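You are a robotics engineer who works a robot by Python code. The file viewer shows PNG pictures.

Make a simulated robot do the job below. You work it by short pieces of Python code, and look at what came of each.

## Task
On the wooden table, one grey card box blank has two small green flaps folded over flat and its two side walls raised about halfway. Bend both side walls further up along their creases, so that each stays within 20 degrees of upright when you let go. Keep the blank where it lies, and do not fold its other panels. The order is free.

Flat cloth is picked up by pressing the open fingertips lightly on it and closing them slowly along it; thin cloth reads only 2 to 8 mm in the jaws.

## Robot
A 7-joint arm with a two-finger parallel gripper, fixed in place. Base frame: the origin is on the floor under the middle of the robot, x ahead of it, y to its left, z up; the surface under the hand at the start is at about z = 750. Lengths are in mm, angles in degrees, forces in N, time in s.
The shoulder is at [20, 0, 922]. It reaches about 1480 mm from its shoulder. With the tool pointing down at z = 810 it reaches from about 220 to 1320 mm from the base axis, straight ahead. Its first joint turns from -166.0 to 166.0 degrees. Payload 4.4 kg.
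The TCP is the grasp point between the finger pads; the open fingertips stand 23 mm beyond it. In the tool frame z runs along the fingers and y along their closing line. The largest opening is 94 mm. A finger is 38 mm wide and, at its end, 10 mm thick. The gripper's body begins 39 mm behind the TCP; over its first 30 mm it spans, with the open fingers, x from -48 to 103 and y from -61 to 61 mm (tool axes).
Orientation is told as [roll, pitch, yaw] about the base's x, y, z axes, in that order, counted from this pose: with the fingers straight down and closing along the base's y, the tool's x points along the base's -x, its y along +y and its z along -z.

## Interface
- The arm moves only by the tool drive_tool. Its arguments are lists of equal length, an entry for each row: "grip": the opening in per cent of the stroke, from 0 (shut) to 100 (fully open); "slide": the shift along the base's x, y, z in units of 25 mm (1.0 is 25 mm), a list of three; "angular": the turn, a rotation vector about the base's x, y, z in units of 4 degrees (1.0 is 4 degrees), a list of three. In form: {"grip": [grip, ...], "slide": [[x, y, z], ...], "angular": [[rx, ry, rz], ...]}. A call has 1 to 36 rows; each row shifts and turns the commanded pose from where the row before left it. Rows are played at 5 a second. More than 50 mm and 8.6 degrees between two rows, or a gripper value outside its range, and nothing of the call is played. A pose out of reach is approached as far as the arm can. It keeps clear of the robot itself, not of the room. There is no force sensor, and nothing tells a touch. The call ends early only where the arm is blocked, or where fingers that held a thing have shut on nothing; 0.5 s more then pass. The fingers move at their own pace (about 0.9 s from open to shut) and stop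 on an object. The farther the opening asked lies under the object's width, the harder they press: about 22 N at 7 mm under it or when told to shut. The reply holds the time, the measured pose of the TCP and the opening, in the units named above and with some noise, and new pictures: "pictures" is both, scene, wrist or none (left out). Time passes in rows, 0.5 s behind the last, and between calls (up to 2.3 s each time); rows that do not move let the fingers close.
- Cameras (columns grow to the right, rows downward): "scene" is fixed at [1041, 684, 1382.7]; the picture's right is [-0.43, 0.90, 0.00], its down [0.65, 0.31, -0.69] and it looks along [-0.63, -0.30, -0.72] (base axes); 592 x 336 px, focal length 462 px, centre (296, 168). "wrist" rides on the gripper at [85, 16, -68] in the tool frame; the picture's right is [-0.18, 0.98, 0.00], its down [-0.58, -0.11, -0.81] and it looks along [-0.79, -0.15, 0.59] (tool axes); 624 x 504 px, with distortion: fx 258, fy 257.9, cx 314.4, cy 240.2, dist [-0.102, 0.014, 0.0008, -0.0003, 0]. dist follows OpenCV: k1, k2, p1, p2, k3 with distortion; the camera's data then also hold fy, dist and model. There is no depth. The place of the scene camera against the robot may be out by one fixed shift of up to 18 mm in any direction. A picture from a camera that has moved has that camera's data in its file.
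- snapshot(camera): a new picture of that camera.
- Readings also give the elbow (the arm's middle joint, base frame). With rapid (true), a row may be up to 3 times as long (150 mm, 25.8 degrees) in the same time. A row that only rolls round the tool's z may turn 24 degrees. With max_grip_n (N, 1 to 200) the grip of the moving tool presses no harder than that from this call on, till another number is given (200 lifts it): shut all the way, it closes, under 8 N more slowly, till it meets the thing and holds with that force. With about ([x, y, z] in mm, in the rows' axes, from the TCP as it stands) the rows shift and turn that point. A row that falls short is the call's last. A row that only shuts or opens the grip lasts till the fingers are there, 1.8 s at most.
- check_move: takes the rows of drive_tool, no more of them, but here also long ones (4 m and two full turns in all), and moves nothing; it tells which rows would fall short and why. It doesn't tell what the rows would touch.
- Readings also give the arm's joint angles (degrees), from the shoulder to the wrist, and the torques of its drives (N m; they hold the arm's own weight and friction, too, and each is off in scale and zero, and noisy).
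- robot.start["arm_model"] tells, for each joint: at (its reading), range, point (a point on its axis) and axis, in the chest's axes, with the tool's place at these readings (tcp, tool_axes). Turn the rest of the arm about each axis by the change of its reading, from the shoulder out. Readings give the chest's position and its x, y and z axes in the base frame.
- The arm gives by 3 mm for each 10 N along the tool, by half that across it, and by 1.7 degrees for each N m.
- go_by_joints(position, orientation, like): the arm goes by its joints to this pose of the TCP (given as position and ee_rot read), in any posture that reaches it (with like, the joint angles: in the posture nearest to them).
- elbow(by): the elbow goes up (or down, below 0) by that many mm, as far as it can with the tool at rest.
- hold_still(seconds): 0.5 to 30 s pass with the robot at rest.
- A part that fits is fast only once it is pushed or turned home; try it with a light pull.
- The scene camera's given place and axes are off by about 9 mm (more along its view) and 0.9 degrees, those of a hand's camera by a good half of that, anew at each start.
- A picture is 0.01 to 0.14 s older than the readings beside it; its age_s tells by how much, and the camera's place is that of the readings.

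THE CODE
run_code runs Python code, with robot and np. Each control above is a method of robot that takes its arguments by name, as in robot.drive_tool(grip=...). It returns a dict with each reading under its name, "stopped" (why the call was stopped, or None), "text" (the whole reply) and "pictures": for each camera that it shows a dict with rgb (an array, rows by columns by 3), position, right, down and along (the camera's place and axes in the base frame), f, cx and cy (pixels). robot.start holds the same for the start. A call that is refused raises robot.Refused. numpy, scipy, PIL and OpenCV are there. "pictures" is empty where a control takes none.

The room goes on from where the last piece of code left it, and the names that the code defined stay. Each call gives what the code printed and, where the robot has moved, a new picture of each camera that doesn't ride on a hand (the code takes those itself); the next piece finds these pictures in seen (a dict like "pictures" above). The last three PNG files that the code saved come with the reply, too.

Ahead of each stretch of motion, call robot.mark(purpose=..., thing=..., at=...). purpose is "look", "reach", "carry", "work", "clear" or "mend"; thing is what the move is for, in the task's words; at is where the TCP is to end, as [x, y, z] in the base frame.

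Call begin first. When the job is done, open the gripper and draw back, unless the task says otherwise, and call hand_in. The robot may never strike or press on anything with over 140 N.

Request:
begin()

```text
The code runs in /workdir/runs/start0.
time_s: 0.0
position: [469.9, 602.9, 1010.2]
ee_rot: [0.1, 0.0, 0.0]
finger_gap: 93.8
joint angles: [-53.2, 6.8, 19.9, 102.1, 0.0, 51.3, 53.2]
joint torques: [-0.46, -49.12, -36.8, -19.65, 0.13, 0.07, 0.01]
elbow: [159.2, 188.0, 1535.7]
chest position: [1.4, 0.7, 923.8]
chest axes: [[1.0, 0.0, 0.0], [0.0, 1.0, 0.0], [0.0, 0.0, 1.0]]
at 0 s; pictures: scene
```

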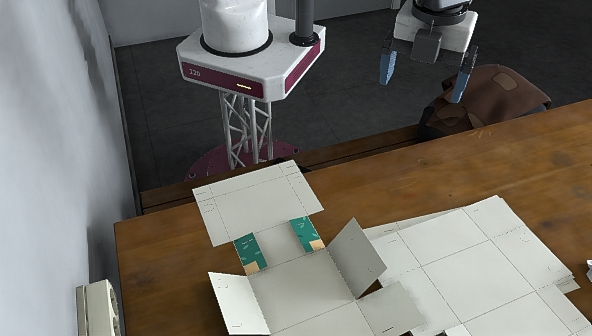

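```python
import numpy as np, cv2
from PIL import Image
print(robot.start.keys())
print(robot.start['text'])
print(robot.start['arm_model'])
s=robot.snapshot(camera='scene'); w=robot.snapshot(camera='wrist')
S=s['pictures']['scene']; W=w['pictures']['wrist']
for P in (S,W):
    print({k:v for k,v in P.items() if k!='rgb'})
Image.fromarray(S['rgb']).resize((1776,1008),Image.BICUBIC).save('s0.png')
Image.fromarray(W['rgb']).resize((1248,1008),Image.BICUBIC).save('w0.png')
```

```text
dict_keys(['stopped', 'text', 'time_s', 'position', 'ee_rot', 'finger_gap', 'joint angles', 'joint torques', 'elbow', 'chest position', 'chest axes', 'pictures', 'arm_model'])
time_s: 0.0
position: [469.9, 602.9, 1010.2]
ee_rot: [0.1, 0.0, 0.0]
finger_gap: 93.8
joint angles: [-53.2, 6.8, 19.9, 102.1, 0.0, 51.3, 53.2]
joint torques: [-0.46, -49.12, -36.8, -19.65, 0.13, 0.07, 0.01]
elbow: [159.2, 188.0, 1535.7]
chest position: [1.4, 0.7, 923.8]
chest axes: [[1.0, 0.0, 0.0], [0.0, 1.0, 0.0], [0.0, 0.0, 1.0]]
{'at': [-53.21, 6.77, 19.85, 102.06, 0.0, 51.33, 53.2], 'range': [[-164.0, 164.0], [-84.0, 118.0], [-26.0, 95.0], [2.0, 147.0], [-164.0, 164.0], [-115.0, 115.0], [-172.0, 172.0]], 'point': [[20.0, 0.0, -221.9], [20.0, 0.0, 0.0], [43.9, 31.9, 335.6], [160.7, 188.2, 615.9], [272.4, 337.5, 529.3], [470.8, 602.8, 264.1], [470.8, 602.8, 194.1]], 'axis': [[0.0, 0.0, -1.0], [-0.8008, 0.5989, 0.0], [-0.8008, 0.5989, 0.0], [-0.8008, 0.5989, 0.0], [0.4675, 0.6252, -0.6249], [-0.8008, 0.5989, 0.0], [0.0, -0.0001, -1.0]], 'slides': [False, False, False, False, False, False, False], 'tcp': [470.8, 602.8, 87.1], 'tool_axes': [[-1.0, -0.0001, 0.0], [-0.0001, 1.0, -0.0001], [0.0, -0.0001, -1.0]]}
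{'position': array([1041. ,  684. , 1382.7]), 'right': array([-0.4258,  0.9048,  0.    ]), 'down': array([ 0.6522,  0.307 , -0.6931]), 'along': array([-0.6271, -0.2951, -0.7209]), 'f': 461.6, 'cx': 296.0, 'cy': 168.0, 'age_s': 0.026}
{'position': array([ 386.5,  619.8, 1078.2]), 'right': array([ 1.842e-01,  9.828e-01, -2.000e-04]), 'down': array([ 0.581 , -0.1087,  0.8067]), 'along': array([ 0.7928, -0.1488, -0.591 ]), 'f': 258.0, 'cx': 314.4, 'cy': 240.2, 'fy': 257.9, 'dist': array([-0.102 ,  0.014 ,  0.0008, -0.0003,  0.    ]), 'model': 'radial', 'age_s': 0.052}
at 4 s; pictures: s0.png, w0.png
```

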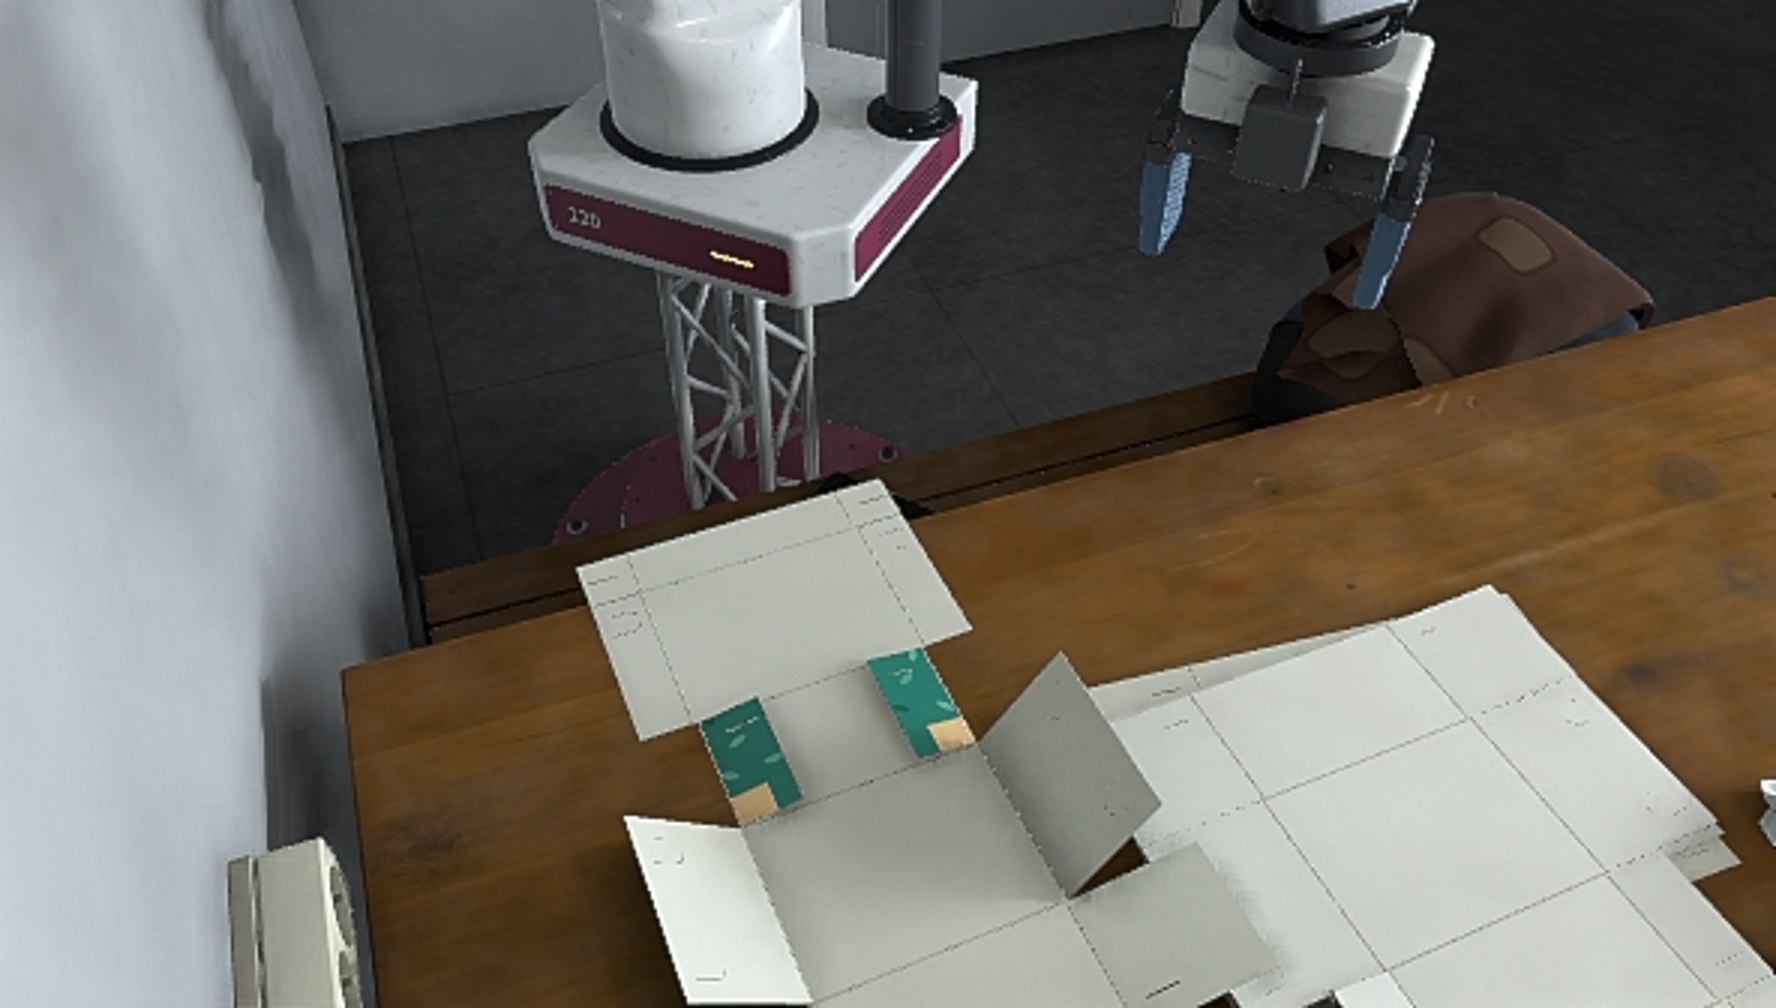

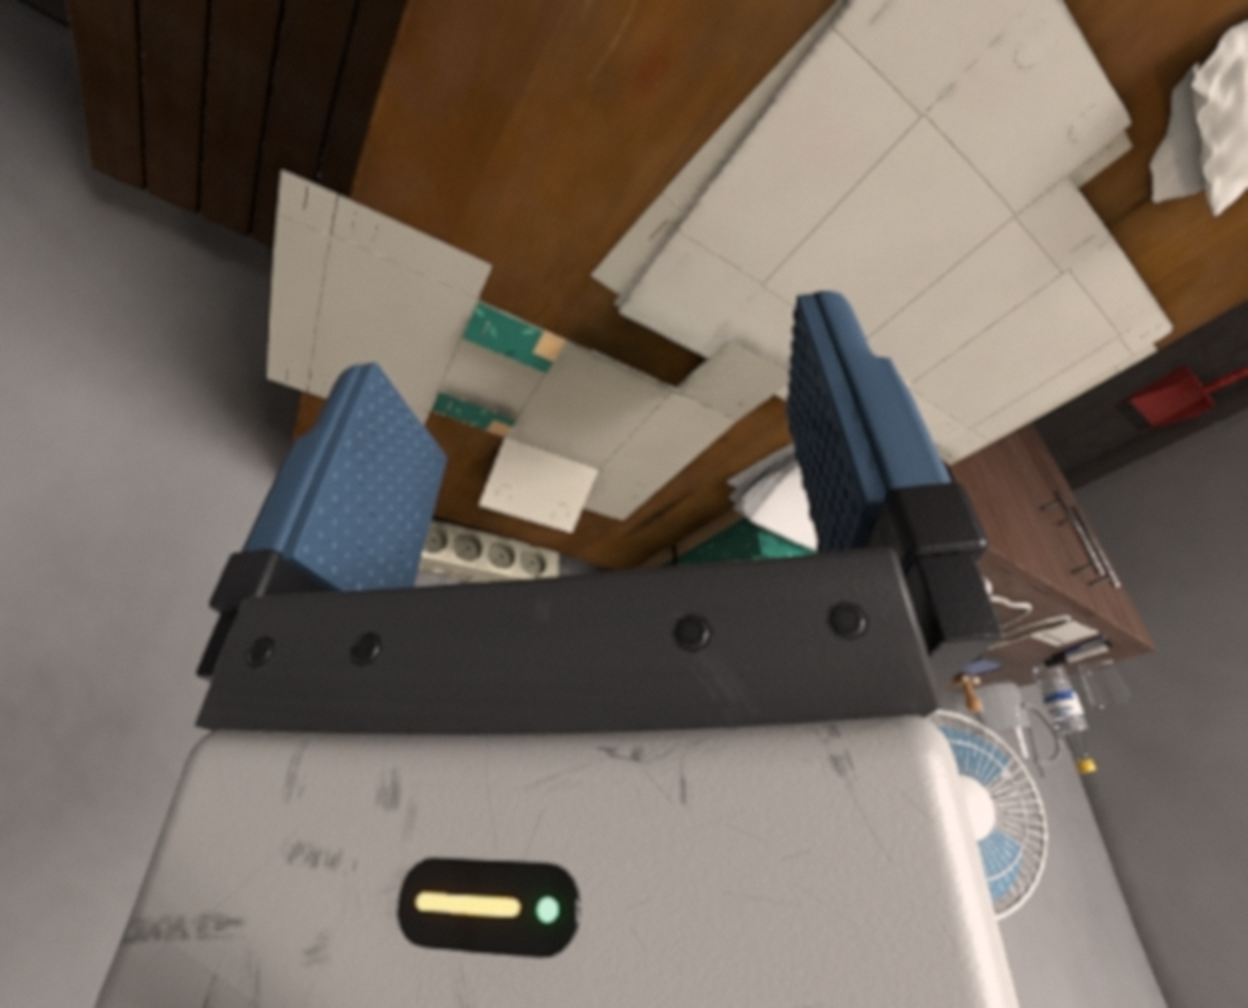

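```python
def ray(P,u,v):
    if 'dist' in P:
        K=np.array([[P['f'],0,P['cx']],[0,P['fy'],P['cy']],[0,0,1]])
        x,y=cv2.undistortPointsIter(np.array([[[u,v]]],float),K,np.array(P['dist']),None,None,(3,100,1e-9))[0,0]
    else:
        x=(u-P['cx'])/P['f']; y=(v-P['cy'])/P['f']
    d=P['along']+x*P['right']+y*P['down']
    return np.array(P['position'],float), d/np.linalg.norm(d)
def onz(P,u,v,z=750):
    o,d=ray(P,u,v); return o+d*(z-o[2])/d[2]
def proj(P,X):
    X=np.atleast_2d(X)-P['position']
    c=np.stack([X@P['right'],X@P['down'],X@P['along']],1)
    if 'dist' in P:
        K=np.array([[P['f'],0,P['cx']],[0,P['fy'],P['cy']],[0,0,1]])
        return cv2.projectPoints(c,np.zeros(3),np.zeros(3),K,np.array(P['dist']))[0][:,0]
    return np.stack([P['cx']+P['f']*c[:,0]/c[:,2],P['cy']+P['f']*c[:,1]/c[:,2]],1)
def tri(obs):
    A=np.zeros((3,3));b=np.zeros(3);R=[]
    for P,u,v in obs:
        o,d=ray(P,u,v);M=np.eye(3)-np.outer(d,d);A+=M;b+=M@o;R.append((o,M))
    X=np.linalg.solve(A,b)
    return X,[round(float(np.linalg.norm(M@(X-o))),1) for o,M in R]
def avg(cam,n=6):
    ps=[robot.snapshot(camera=cam)['pictures'][cam] for _ in range(n)]
    P=dict(ps[-1]); P['rgb']=np.mean([p['rgb'] for p in ps],0).round().astype(np.uint8)
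    for k in('position','right','down','along'): P[k]=np.mean([p[k] for p in ps],0)
    return P
from PIL import ImageDraw
def crop(P,box,k,name,pts=None,step=20,gain=None):
    x0,y0,x1,y1=box
    a=P['rgb'][y0:y1,x0:x1]
    if gain: a=np.clip((a.astype(float)-gain[0])*255/(gain[1]-gain[0]),0,255).astype(np.uint8)
    im=Image.fromarray(a).resize(((x1-x0)*k,(y1-y0)*k),Image.BICUBIC)
    d=ImageDraw.Draw(im)
    for x in range(-(-x0//step)*step,x1,step):
        X=(x-x0+.5)*k; d.line([X,0,X,8],fill='red'); d.text((X+2,8),str(x),fill='red')
    for y in range(-(-y0//step)*step,y1,step):
        Y=(y-y0+.5)*k; d.line([0,Y,8,Y],fill='red'); d.text((10,Y-5),str(y),fill='red')
    if pts is not None:
        for u,v in pts:
            X=(u-x0+.5)*k;Y=(v-y0+.5)*k; d.ellipse([X-3,Y-3,X+3,Y+3],outline='magenta')
    im.save(name)
S0=avg('scene');W0=avg('wrist')
crop(S0,(180,150,450,336),6,'a.png')
crop(W0,(120,70,420,300),5,'b.png')
```

```text
at 12 s; pictures: a.png, b.png
```

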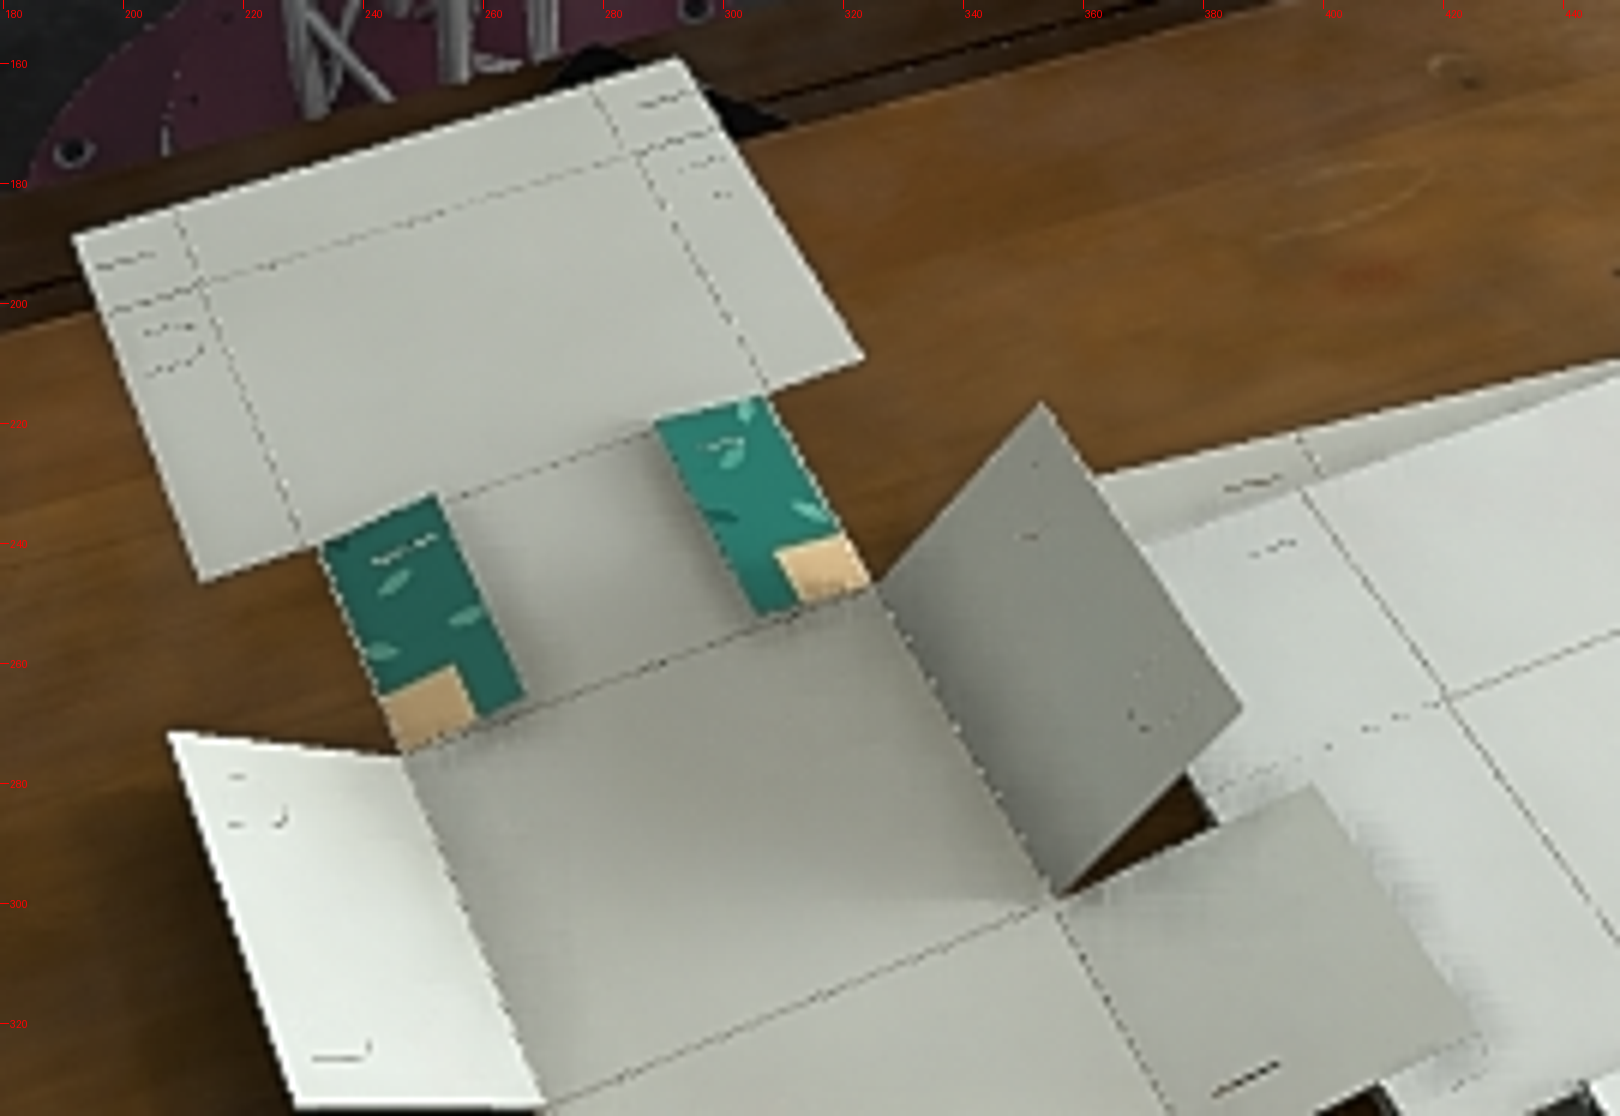

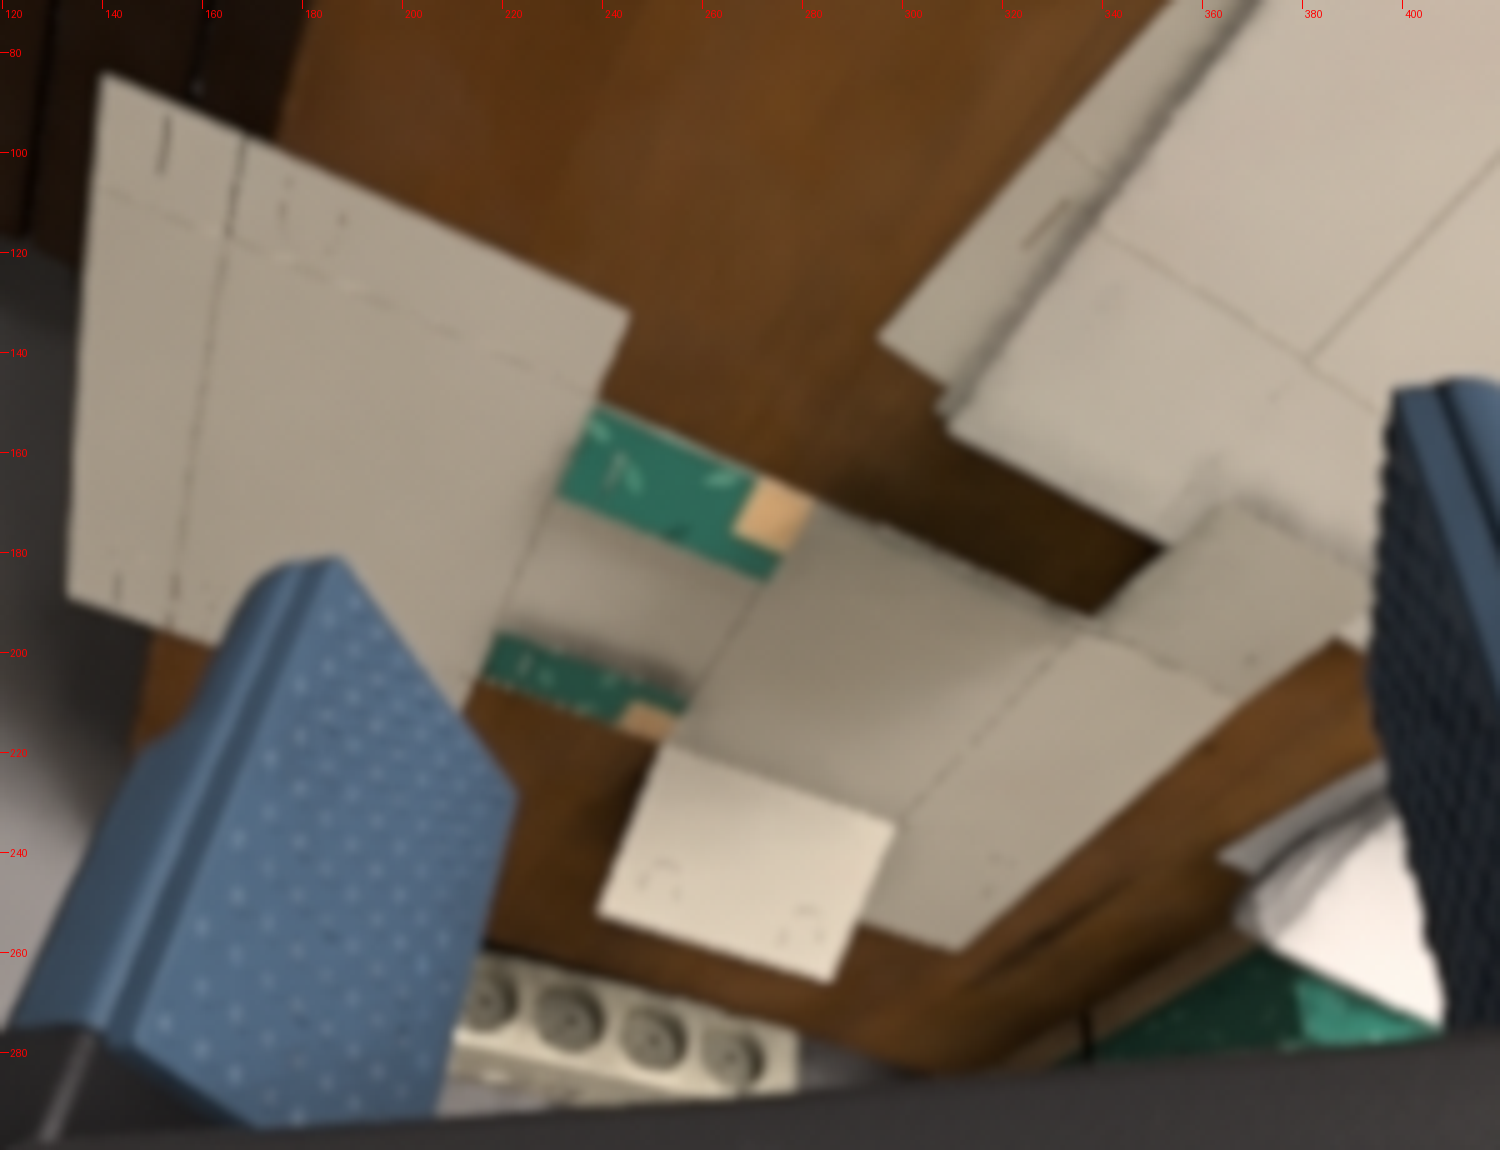

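```python
sc=lambda X,Y:(180+X/6-.5,150+Y/6-.5)
wc=lambda X,Y:(120+X/5-.5,70+Y/5-.5)
pts={'lidR0':((680,57),(102,71)),'lidL0':((72,236),(66,597)),'lidR1':((865,356),(632,314)),
'gR0':((767,393),(598,400)),'R0':((874,587),(817,497)),'R1':((1052,902),(1088,627)),
'L0':((402,757),(668,742)),'L1':((545,1108),(897,824)),'Lt0':((166,731),(596,912)),'Lt1':((296,1108),(832,984)),
'flapR0':((1312,785),(1234,500))}
for k,(a,b) in pts.items():
    X,e=tri([(S0,*sc(*a)),(W0,*wc(*b))])
    print(k,X.round(1),e,onz(S0,*sc(*a)).round(1),onz(W0,*wc(*b)).round(1))
for k,a in {'Rt0':(1041,401),'Rt1':(1244,708)}.items():
    for z in (790,800,810,820): print(k,onz(S0,*sc(*a),z).round(1))
```

```text
lidR0 [465.2 398.8 751. ] [10.3, 10.3] [471.3 409.2 750. ] [464.7 385.7 750. ]
lidL0 [613.5 264.8 751.1] [9.7, 9.7] [619.4 275.1 750. ] [616.1 249.5 750. ]
lidR1 [557.5 501.4 751.4] [9.8, 9.8] [559.8 511.1 750. ] [559.  490.3 750. ]
gR0 [581.7 481.  751.2] [9.8, 9.8] [584.4 490.8 750. ] [583.5 469.7 750. ]
R0 [630.2 533.9 749.2] [10.2, 10.2] [632.8 544.5 750. ] [630.9 523.5 750. ]
R1 [700.5 610.7 751.1] [10.0, 10.0] [700.1 620.6 750. ] [702.7 600.7 750. ]
L0 [730.4 444.5 750. ] [9.3, 9.3] [733.2 454.2 750. ] [733. 434. 750.]
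L1 [798.7 519.9 749.1] [10.5, 10.5] [800.6 530.8 750. ] [800.3 509.2 750. ]
Lt0 [770.4 405.8 796.7] [9.5, 9.5] [752.7 394.8 750. ] [839.5 356.4 750. ]
Lt1 [839.8 483.  797.8] [10.0, 10.0] [825.6 477.8 750. ] [922.3 446.7 750. ]
flapR0 [647.7 660.8 759.3] [9.1, 9.1] [640.8 669.7 750. ] [655.9 652.7 750. ]
Rt0 [584.3 571.  790. ]
Rt0 [592.  572.9 800. ]
Rt0 [599.7 574.9 810. ]
Rt0 [607.4 576.8 820. ]
Rt1 [652.6 649.4 790. ]
Rt1 [659.2 649.9 800. ]
Rt1 [665.7 650.5 810. ]
Rt1 [672.3 651.1 820. ]
at 12 s; pictures: none, as the robot has not moved
```

```python
T=np.array([470.2,602.9,1010.5])
fp=[T+[dx,dy,-23] for dx in(-19,19) for dy in(-57,-47,47,57)]
crop(S0,(360,0,500,120),9,'a.png',pts=proj(S0,fp),step=10)
crop(W0,(80,120,520,380),3,'b.png',pts=proj(W0,fp))
crop(S0,(40,0,200,336),4,'c.png')
for p in [(114,223),(124,335),(592,99),(113,47),(135,213),(300,8)]:
    print(p,onz(S0,*p).round(0),onz(S0,*p,0).round(0))
```

```text
(114, 223) [741. 200. 750.] [ 384. -375.    0.]
(124, 335) [890. 345. 750.] [710. -58.   0.]
(592, 99) [ 18. 929. 750.] [-1194.  1220.     0.]
(113, 47) [ 303. -178.  750.] [ -573. -1199.     0.]
(135, 213) [708. 218. 750.] [ 313. -334.    0.]
(300, 8) [-87. 166. 750.] [-1424.  -448.     0.]
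at 12 s; pictures: a.png, b.png, c.png
```

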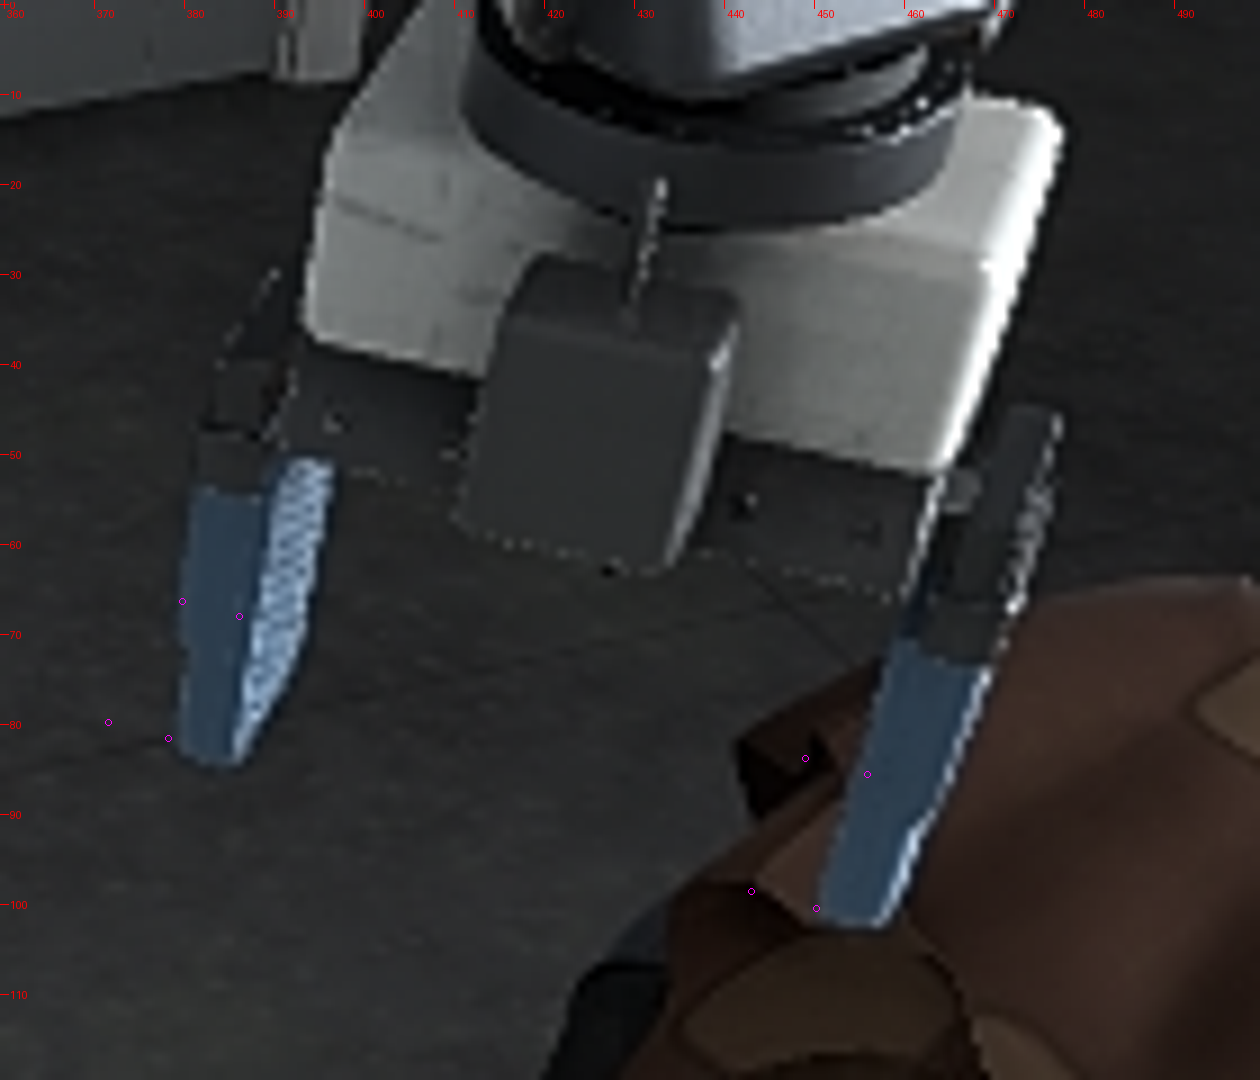

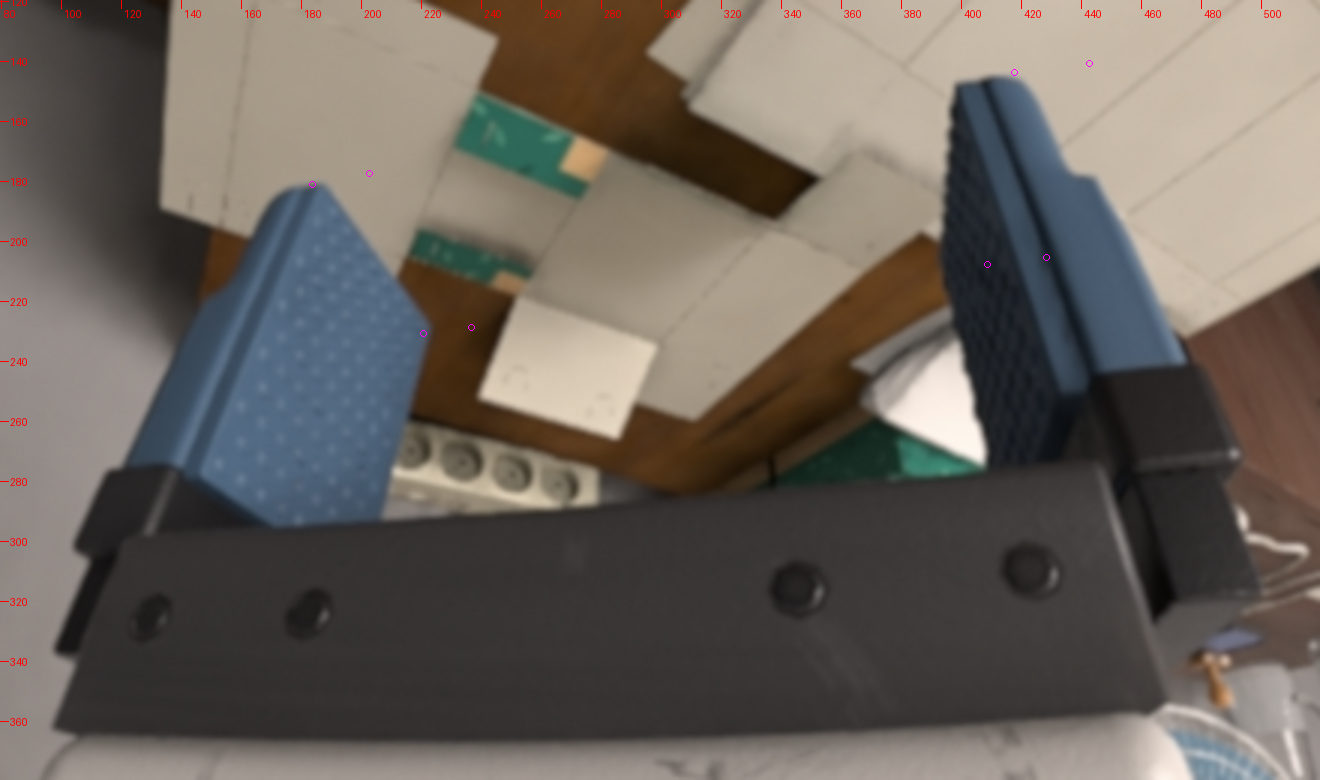

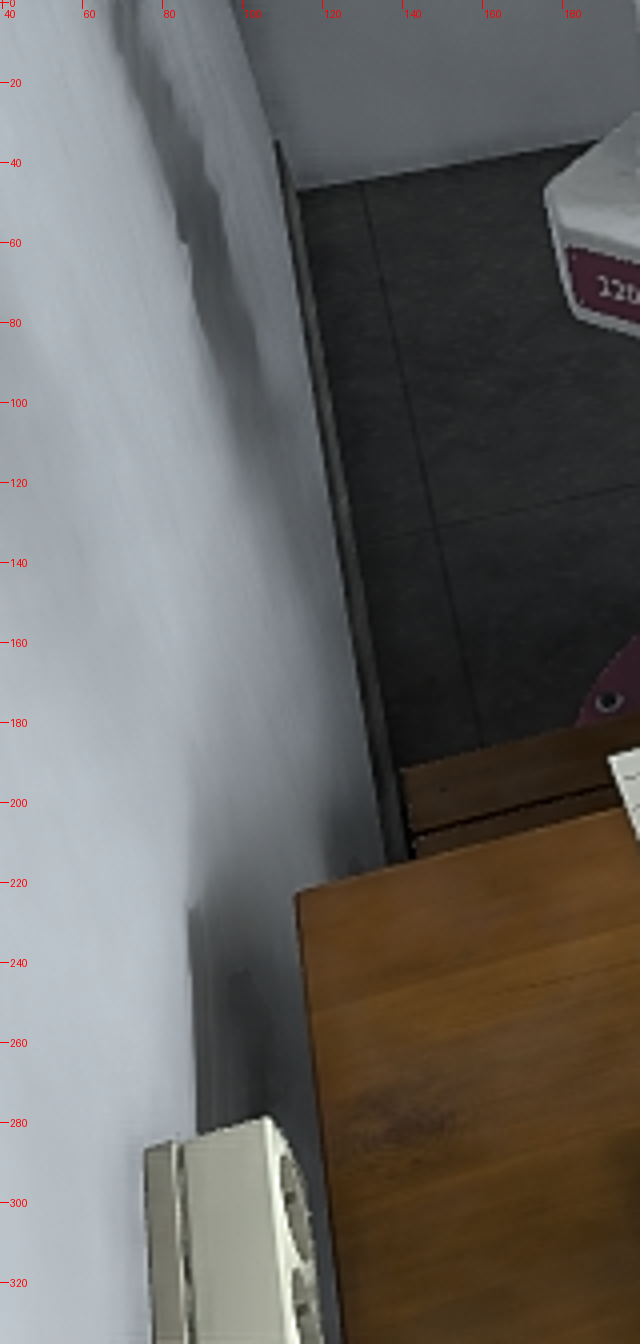

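```python
from scipy.spatial.transform import Rotation as Rot, Slerp
from scipy.optimize import least_squares
R0t=np.diag([-1.,1,-1])
def Rof(e): return Rot.from_euler('xyz',e,degrees=True).as_matrix()@R0t
def view(n=5):
    rs=[robot.snapshot(camera='wrist') for _ in range(n)]; ss=[robot.snapshot(camera='scene') for _ in range(n)]
    def mk(rs,c):
        ps=[r['pictures'][c] for r in rs]; P=dict(ps[-1]); P['rgb']=np.mean([p['rgb'] for p in ps],0).round().astype(np.uint8)
        for k in('position','right','down','along'): P[k]=np.mean([p[k] for p in ps],0)
        return P
    V={'W':mk(rs,'wrist'),'S':mk(ss,'scene')}
    if 'position' in rs[0]:
        V['p']=np.mean([r['position'] for r in rs+ss],0); V['R']=Rof(np.mean([r['ee_rot'] for r in rs+ss],0))
    return V
print(w.keys())
def adj(P,c):
    Q=dict(P); M=np.stack([P['right'],P['down'],P['along']],1)
    Q['position']=P['position']+M@c[:3]
    M2=M@Rot.from_rotvec(np.radians(c[3:])).as_matrix()
    Q['right'],Q['down'],Q['along']=M2.T
    return Q
Z=np.array([0,0,1.])
names=['cx','cy','z','yaw','W','L','H','g','thR','thL','Hb','lidL','lidW']
m0=dict(cx=715,cy=527,z=751,yaw=48,W=135,L=103,H=73,g=1.,thR=45,thL=40,Hb=72,lidL=138,lidW=200)
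def frame(m):
    a=np.radians(m['yaw']); return np.array([m['cx'],m['cy'],m['z']]),np.array([np.cos(a),np.sin(a),0]),np.array([np.sin(a),-np.cos(a),0])
def model(m):
    C,u,v=frame(m); D={}
    for s,k in((-1,'R'),(1,'L')):
        t=np.radians(m['th'+k]); d=s*v*np.cos(t)+Z*np.sin(t); h=C+s*v*m['W']/2
        D[k+'0']=h-u*m['L']/2; D[k+'1']=h+u*m['L']/2
        D[k+'t0']=h-u*(m['L']/2-m['g'])+d*m['H']; D[k+'t1']=h+u*(m['L']/2-m['g'])+d*m['H']
        D['g'+k+'0']=h-u*(m['L']/2+m['Hb'])
        D['lid'+k+'1']=C+s*v*m['lidW']/2-u*(m['L']/2+m['Hb'])
        D['lid'+k+'0']=D['lid'+k+'1']-u*m['lidL']
    return D
obs=[]
for k,(a,b) in pts.items():
    if k=='flapR0': continue
    obs+= [('S',S0,k,sc(*a),.5),('W',W0,k,wc(*b),.6 if k!='R1' else 1.5)]
obs+=[('S',S0,'Rt0',sc(1041,401),.5),('S',S0,'Rt1',sc(1244,708),.5),('S',S0,'lidL1',sc(202,583),.5)]
fobs=[('S',S0,T+[19,-47,-23],(386,84.5),1),('S',S0,T+[19,47,-23],(450,101.8),1.5),('S',S0,T+[19,57,-23],(457.3,103),1.5),
('W',W0,T+[-19,-47,-23],(187.5,180),3),('W',W0,T+[19,-47,-23],(223,228.3),3),('W',W0,T+[-19,47,-23],(398,147),3),('W',W0,T+[19,47,-23],(393.3,207),3)]
def fit(obs,fobs,m0,show=True):
    def res(x):
        cs,cw=x[:6],x[6:12]; m=dict(zip(names,x[12:])); D=model(m); r=[]
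        for c,P,k,uv,sg in obs+fobs:
            X=D[k] if isinstance(k,str) else k
            r+=list((proj(adj(P,cs if c=='S' else cw),X)[0]-uv)/sg)
        r+=list(cs/[10,10,12,.6,.6,.6])+list(cw/[4,4,4,.4,.4,.4])+[(m['z']-751)/3,(m['g']-1)/2]
        return np.array(r)
    o=least_squares(res,np.r_[np.zeros(12),[m0[k] for k in names]],loss='soft_l1')
    sd=np.sqrt(np.diag(np.linalg.inv(o.jac.T@o.jac)))
    if show:
        print('cs',o.x[:6].round(2),'cw',o.x[6:12].round(2))
        print({k:(round(a,1),round(b,1)) for k,a,b in zip(names,o.x[12:].tolist(),sd[12:].tolist())})
        for i,ob in enumerate(obs+fobs):
            e=o.fun[2*i:2*i+2]
            if np.abs(e).max()>1.5: print(ob[0],ob[2],(e*ob[4]).round(1))
    return o.x[:6],o.x[6:12],dict(zip(names,o.x[12:]))
cs,cw,m=fit(obs,fobs,m0)
```

```text
dict_keys(['stopped', 'text', 'taken', 'pictures'])
cs [-1.256e+01  4.830e+00 -3.360e+00  7.200e-01  9.000e-02  1.000e-02] cw [ 6.94 -0.89 -0.89 -0.18  0.29 -0.02]
{'cx': (717.9, 3.2), 'cy': (525.6, 2.1), 'z': (750.9, 2.2), 'yaw': (48.4, 0.4), 'W': (136.0, 1.5), 'L': (102.8, 1.2), 'H': (74.1, 1.0), 'g': (0.0, 0.5), 'thR': (51.9, 1.1), 'thL': (40.6, 0.8), 'Hb': (73.0, 1.0), 'lidL': (140.2, 1.4), 'lidW': (201.8, 2.0)}
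at 12 s; pictures: none, as the robot has not moved
```

```python
cmd={'p':np.array([470.3,602.9,1010.4]),'R':R0t.copy(),'g':100.}
def wallpose(m,k,th,r,du=0,dn=0):
    C,u,v=frame(m); s=-1 if k=='R' else 1; t=np.radians(th)
    d=s*v*np.cos(t)+Z*np.sin(t); n=-s*v*np.sin(t)+Z*np.cos(t)
    z=-d; x=-u
    return C+s*v*m['W']/2+d*r+u*du+n*dn, np.stack([x,np.cross(z,x),z],1)
def rows(path):
    p,R=cmd['p'],cmd['R']; G=[];Sl=[];A=[]
    for q,Q,g in path:
        Sl.append(((q-p)/25).tolist()); A.append((np.degrees(Rot.from_matrix(Q@R.T).as_rotvec())/4).tolist()); G.append(float(g)); p,R=q,Q
    return dict(grip=G,slide=Sl,angular=A)
def play(path,**kw):
    r=robot.drive_tool(**rows(path),**kw)
    cmd['p'],cmd['R'],cmd['g']=path[-1]
    print(r['text']); print('stopped',r['stopped'],'err',(np.array(r['position'])-cmd['p']).round(1),np.degrees(Rot.from_matrix(Rof(r['ee_rot'])@cmd['R'].T).as_rotvec()).round(1))
    return r
ease=lambda t:t*t*(3-2*t)
def bez(ctrl,R1,g1,n,p0=None,Ra=None,g0=None):
    P=[cmd['p'] if p0 is None else p0]+list(ctrl); Ra=cmd['R'] if Ra is None else Ra; g0=cmd['g'] if g0 is None else g0
    sl=Slerp([0,1],Rot.from_matrix([Ra,R1])); out=[]
    for i in range(1,n+1):
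        t=ease(i/n); Q=list(P)
        while len(Q)>1: Q=[a*(1-t)+b*t for a,b in zip(Q,Q[1:])]
        out.append((Q[0],sl(t).as_matrix(),g0+(g1-g0)*t))
    return out
p1,R1=wallpose(m,'R',m['thR'],120); pc,_=wallpose(m,'R',m['thR'],200)
path=bez([pc,p1],R1,32,14)
print(robot.check_move(**rows(path))['text'])
test=[(*wallpose(m,'R',52,120),32),(*wallpose(m,'R',52,68),32),(*wallpose(m,'R',90,68),32),(*wallpose(m,'R',135,68),32),(*wallpose(m,'R',90,130),32),(*wallpose(m,'L',41,110),32),(*wallpose(m,'L',41,68),32),(*wallpose(m,'L',135,68),32)]
print(robot.check_move(**rows(test))['text'])
robot.mark(purpose='reach',thing='first side wall of the box blank',at=p1.round(0).tolist())
r=play(path)
V1=view()
D=model(m); ks=['R0','R1','Rt0','Rt1','L0','L1','Lt0','Lt1','gR0','gL0']
crop(V1['W'],(0,0,624,330),3,'a.png',pts=proj(adj(V1['W'],cw),[D[k] for k in ks]))
crop(V1['S'],(0,0,592,336),3,'b.png')
```

```text
every row is in reach
every row is in reach
time_s: 18.6
position: [610.8, 621.0, 844.4]
ee_rot: [-38.2, -0.1, 48.4]
finger_gap: 30.8
joint angles: [-53.7, 23.6, 23.8, 92.1, -48.0, 55.8, 38.6]
joint torques: [-0.78, -66.48, -40.7, -16.96, -0.37, 0.55, -0.05]
elbow: [268.7, 337.8, 1424.0]
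joints allow a turn about the tool's z of: [140.0, -210.0]
chest position: [1.4, 0.7, 923.8]
chest axes: [[1.0, 0.0, 0.0], [0.0, 1.0, 0.0], [0.0, 0.0, 1.0]]
stopped None err [-0.8  1.1 -0.9] [ 0.  -0.1 -0. ]
at 20 s; pictures: scene, a.png, b.png
```

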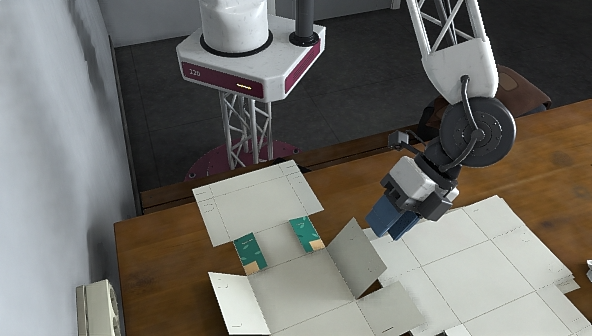

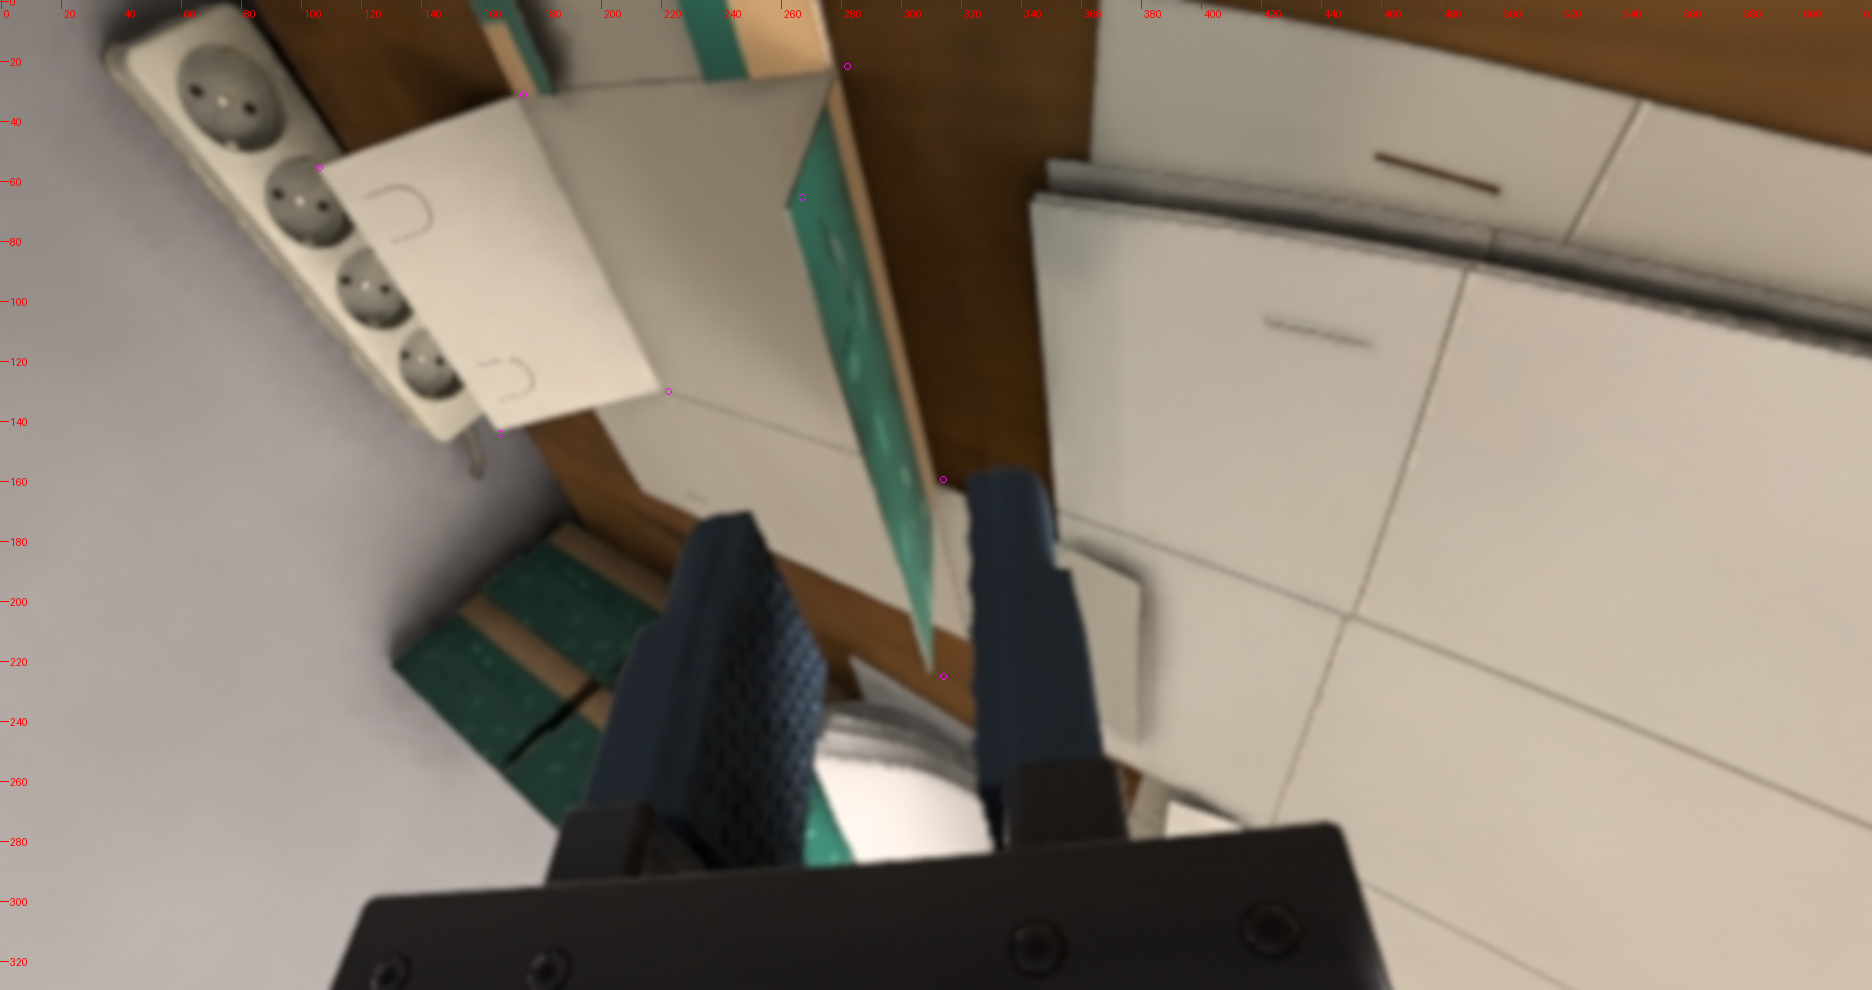

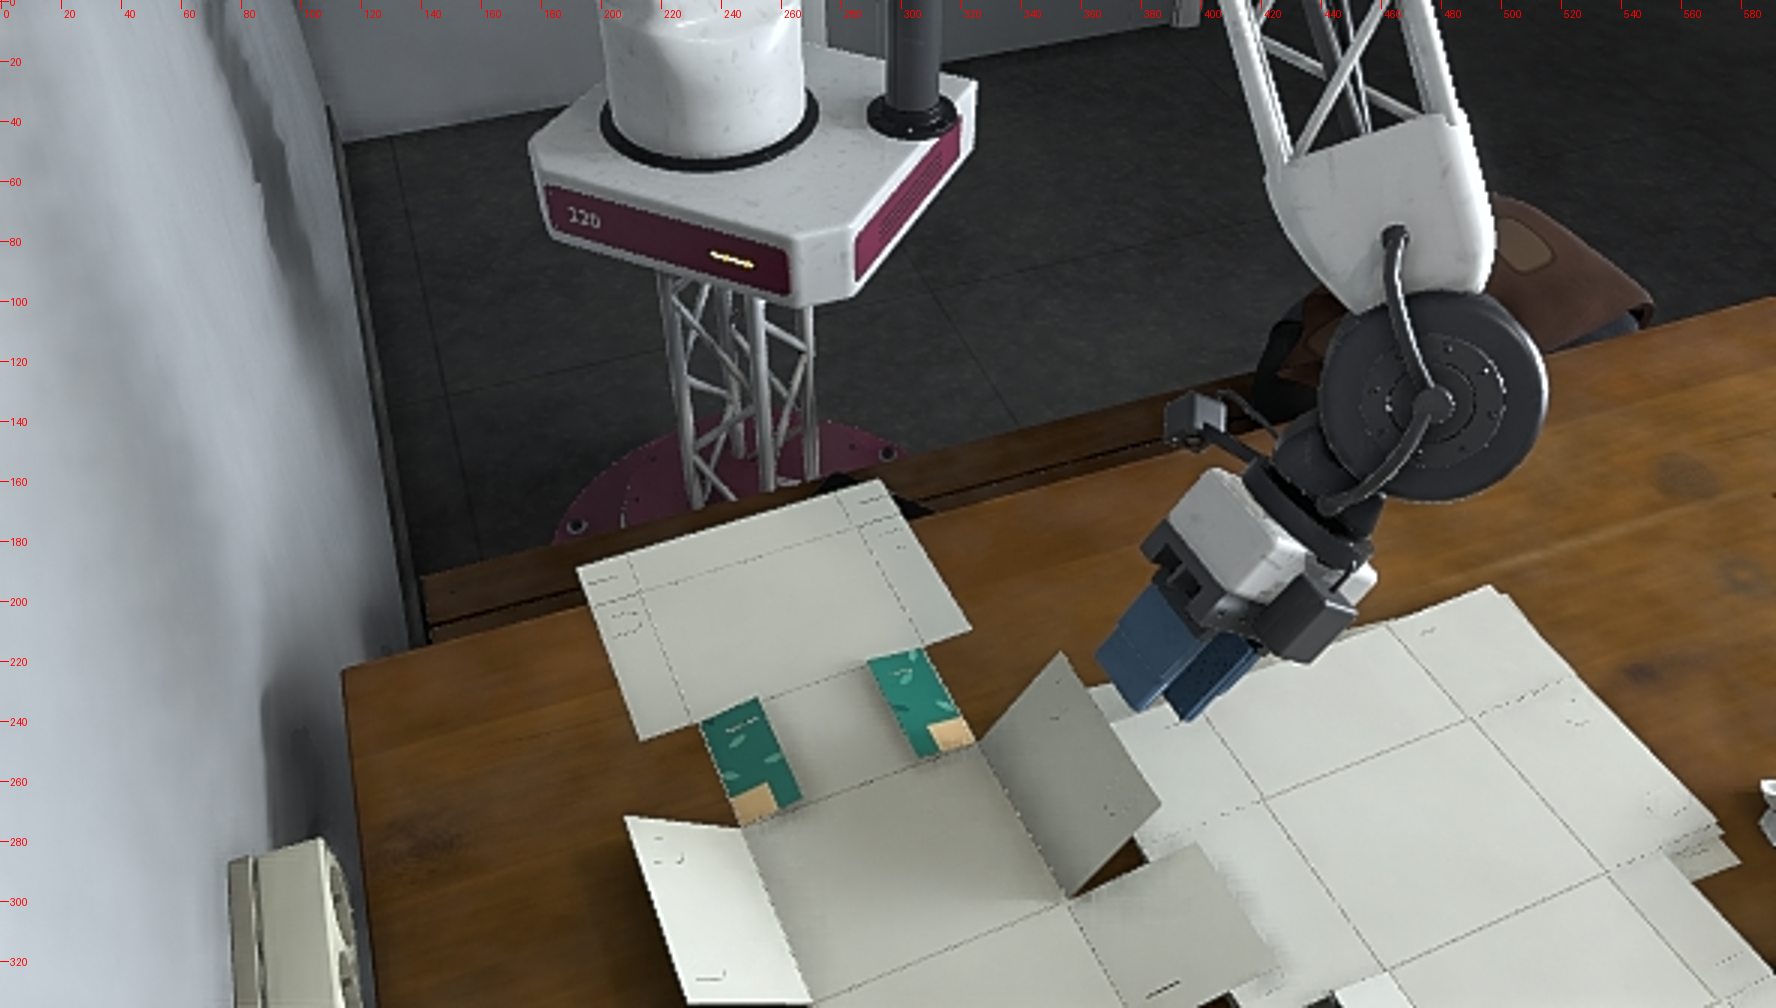

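```python
c3=lambda X,Y:(X/3-.5,Y/3-.5)
W1,S1=V1['W'],V1['S']
Mof=lambda P:np.stack([P['right'],P['down'],P['along']],1)
Mc=R0t.T@Mof(W0); pc_t=R0t.T@(W0['position']-T); print(pc_t)
def toolof(P):
    R=Mof(P)@np.linalg.inv(Mc); return P['position']-R@pc_t,R
tp,tR=toolof(W1); print(tp-cmd['p'])
for k,a in {'R0':(835,70),'Rt0':(787,207),'Rt1':(931,677),'L0':(518,94),'L1':(663,390),'Lt0':(317,167),'Lt1':(498,432),'R1':(936,482)}.items():
    obs.append(('W',W1,k,c3(*a),.7))
for t,a in [((19,-15.3,23),(751,510)),((-19,-15.3,23),(827,661)),((19,15.3,23),(968,474))]:
    fobs.append(('W',W1,tp+tR@t,c3(*a),3))
cs,cw,m=fit(obs,fobs,m)
fp=[tp+tR@[dx,dy,23] for dx in(-19,19) for dy in(-25.3,-15.3,15.3,25.3)]
crop(S1,(340,170,460,260),10,'a.png',pts=proj(adj(S1,cs),fp),step=10)
C,u,v=frame(m)
for nm,a,b in [('sock1',(487,1000),(228,100)),('sock4',(733,1058),(428,362)),('corner top far',(797,1092),(445,440))]:
    X,e=tri([(adj(W0,cw),*wc(*a)),(adj(W1,cw),*c3(*b))]); print(nm,X.round(),e,'u',(X-C)@u,'v from L crease',(X-C)@v-m['W']/2)
for nm,a,b in [('front top',(106.5,279),(125,52)),('back top',(75.5,287),(102,55))]:
    X,e=tri([(adj(S0,cs),*a),(adj(W1,cw),*c3(*b))]); print(nm,X.round(),e,'u',(X-C)@u,'v from L crease',(X-C)@v-m['W']/2)
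```

```text
[ 83.7  16.9 -67.7]
[-1.87778917 -0.47491445 -0.16491603]
cs [-14.52   6.38  -7.75   0.82   0.12   0.12] cw [ 7.71 -1.41 -1.16 -0.5   0.18 -0.18]
{'cx': (720.6, 2.3), 'cy': (524.7, 0.8), 'z': (751.9, 1.4), 'yaw': (48.3, 0.2), 'W': (136.5, 1.2), 'L': (103.4, 1.0), 'H': (74.1, 0.7), 'g': (0.1, 0.3), 'thR': (51.9, 0.4), 'thL': (40.4, 0.6), 'Hb': (73.4, 0.7), 'lidL': (140.5, 1.0), 'lidW': (202.7, 1.6)}
sock1 [863. 305. 783.] [1.6, 1.6] u -69.65057810341473 v from L crease 184.31440573811358
sock4 [956. 395. 775.] [1.0, 1.0] u 59.433135792760595 v from L crease 193.83944731625286
corner top far [956. 431. 797.] [0.6, 0.6] u 87.24932699780769 v from L crease 169.99559206377904
front top [852. 280. 802.] [0.1, 0.1] u -95.18225840638273 v from L crease 192.600422794984
back top [881. 251. 803.] [0.6, 0.6] u -97.76510043452315 v from L crease 234.10611283299852
at 20 s; pictures: a.png
```

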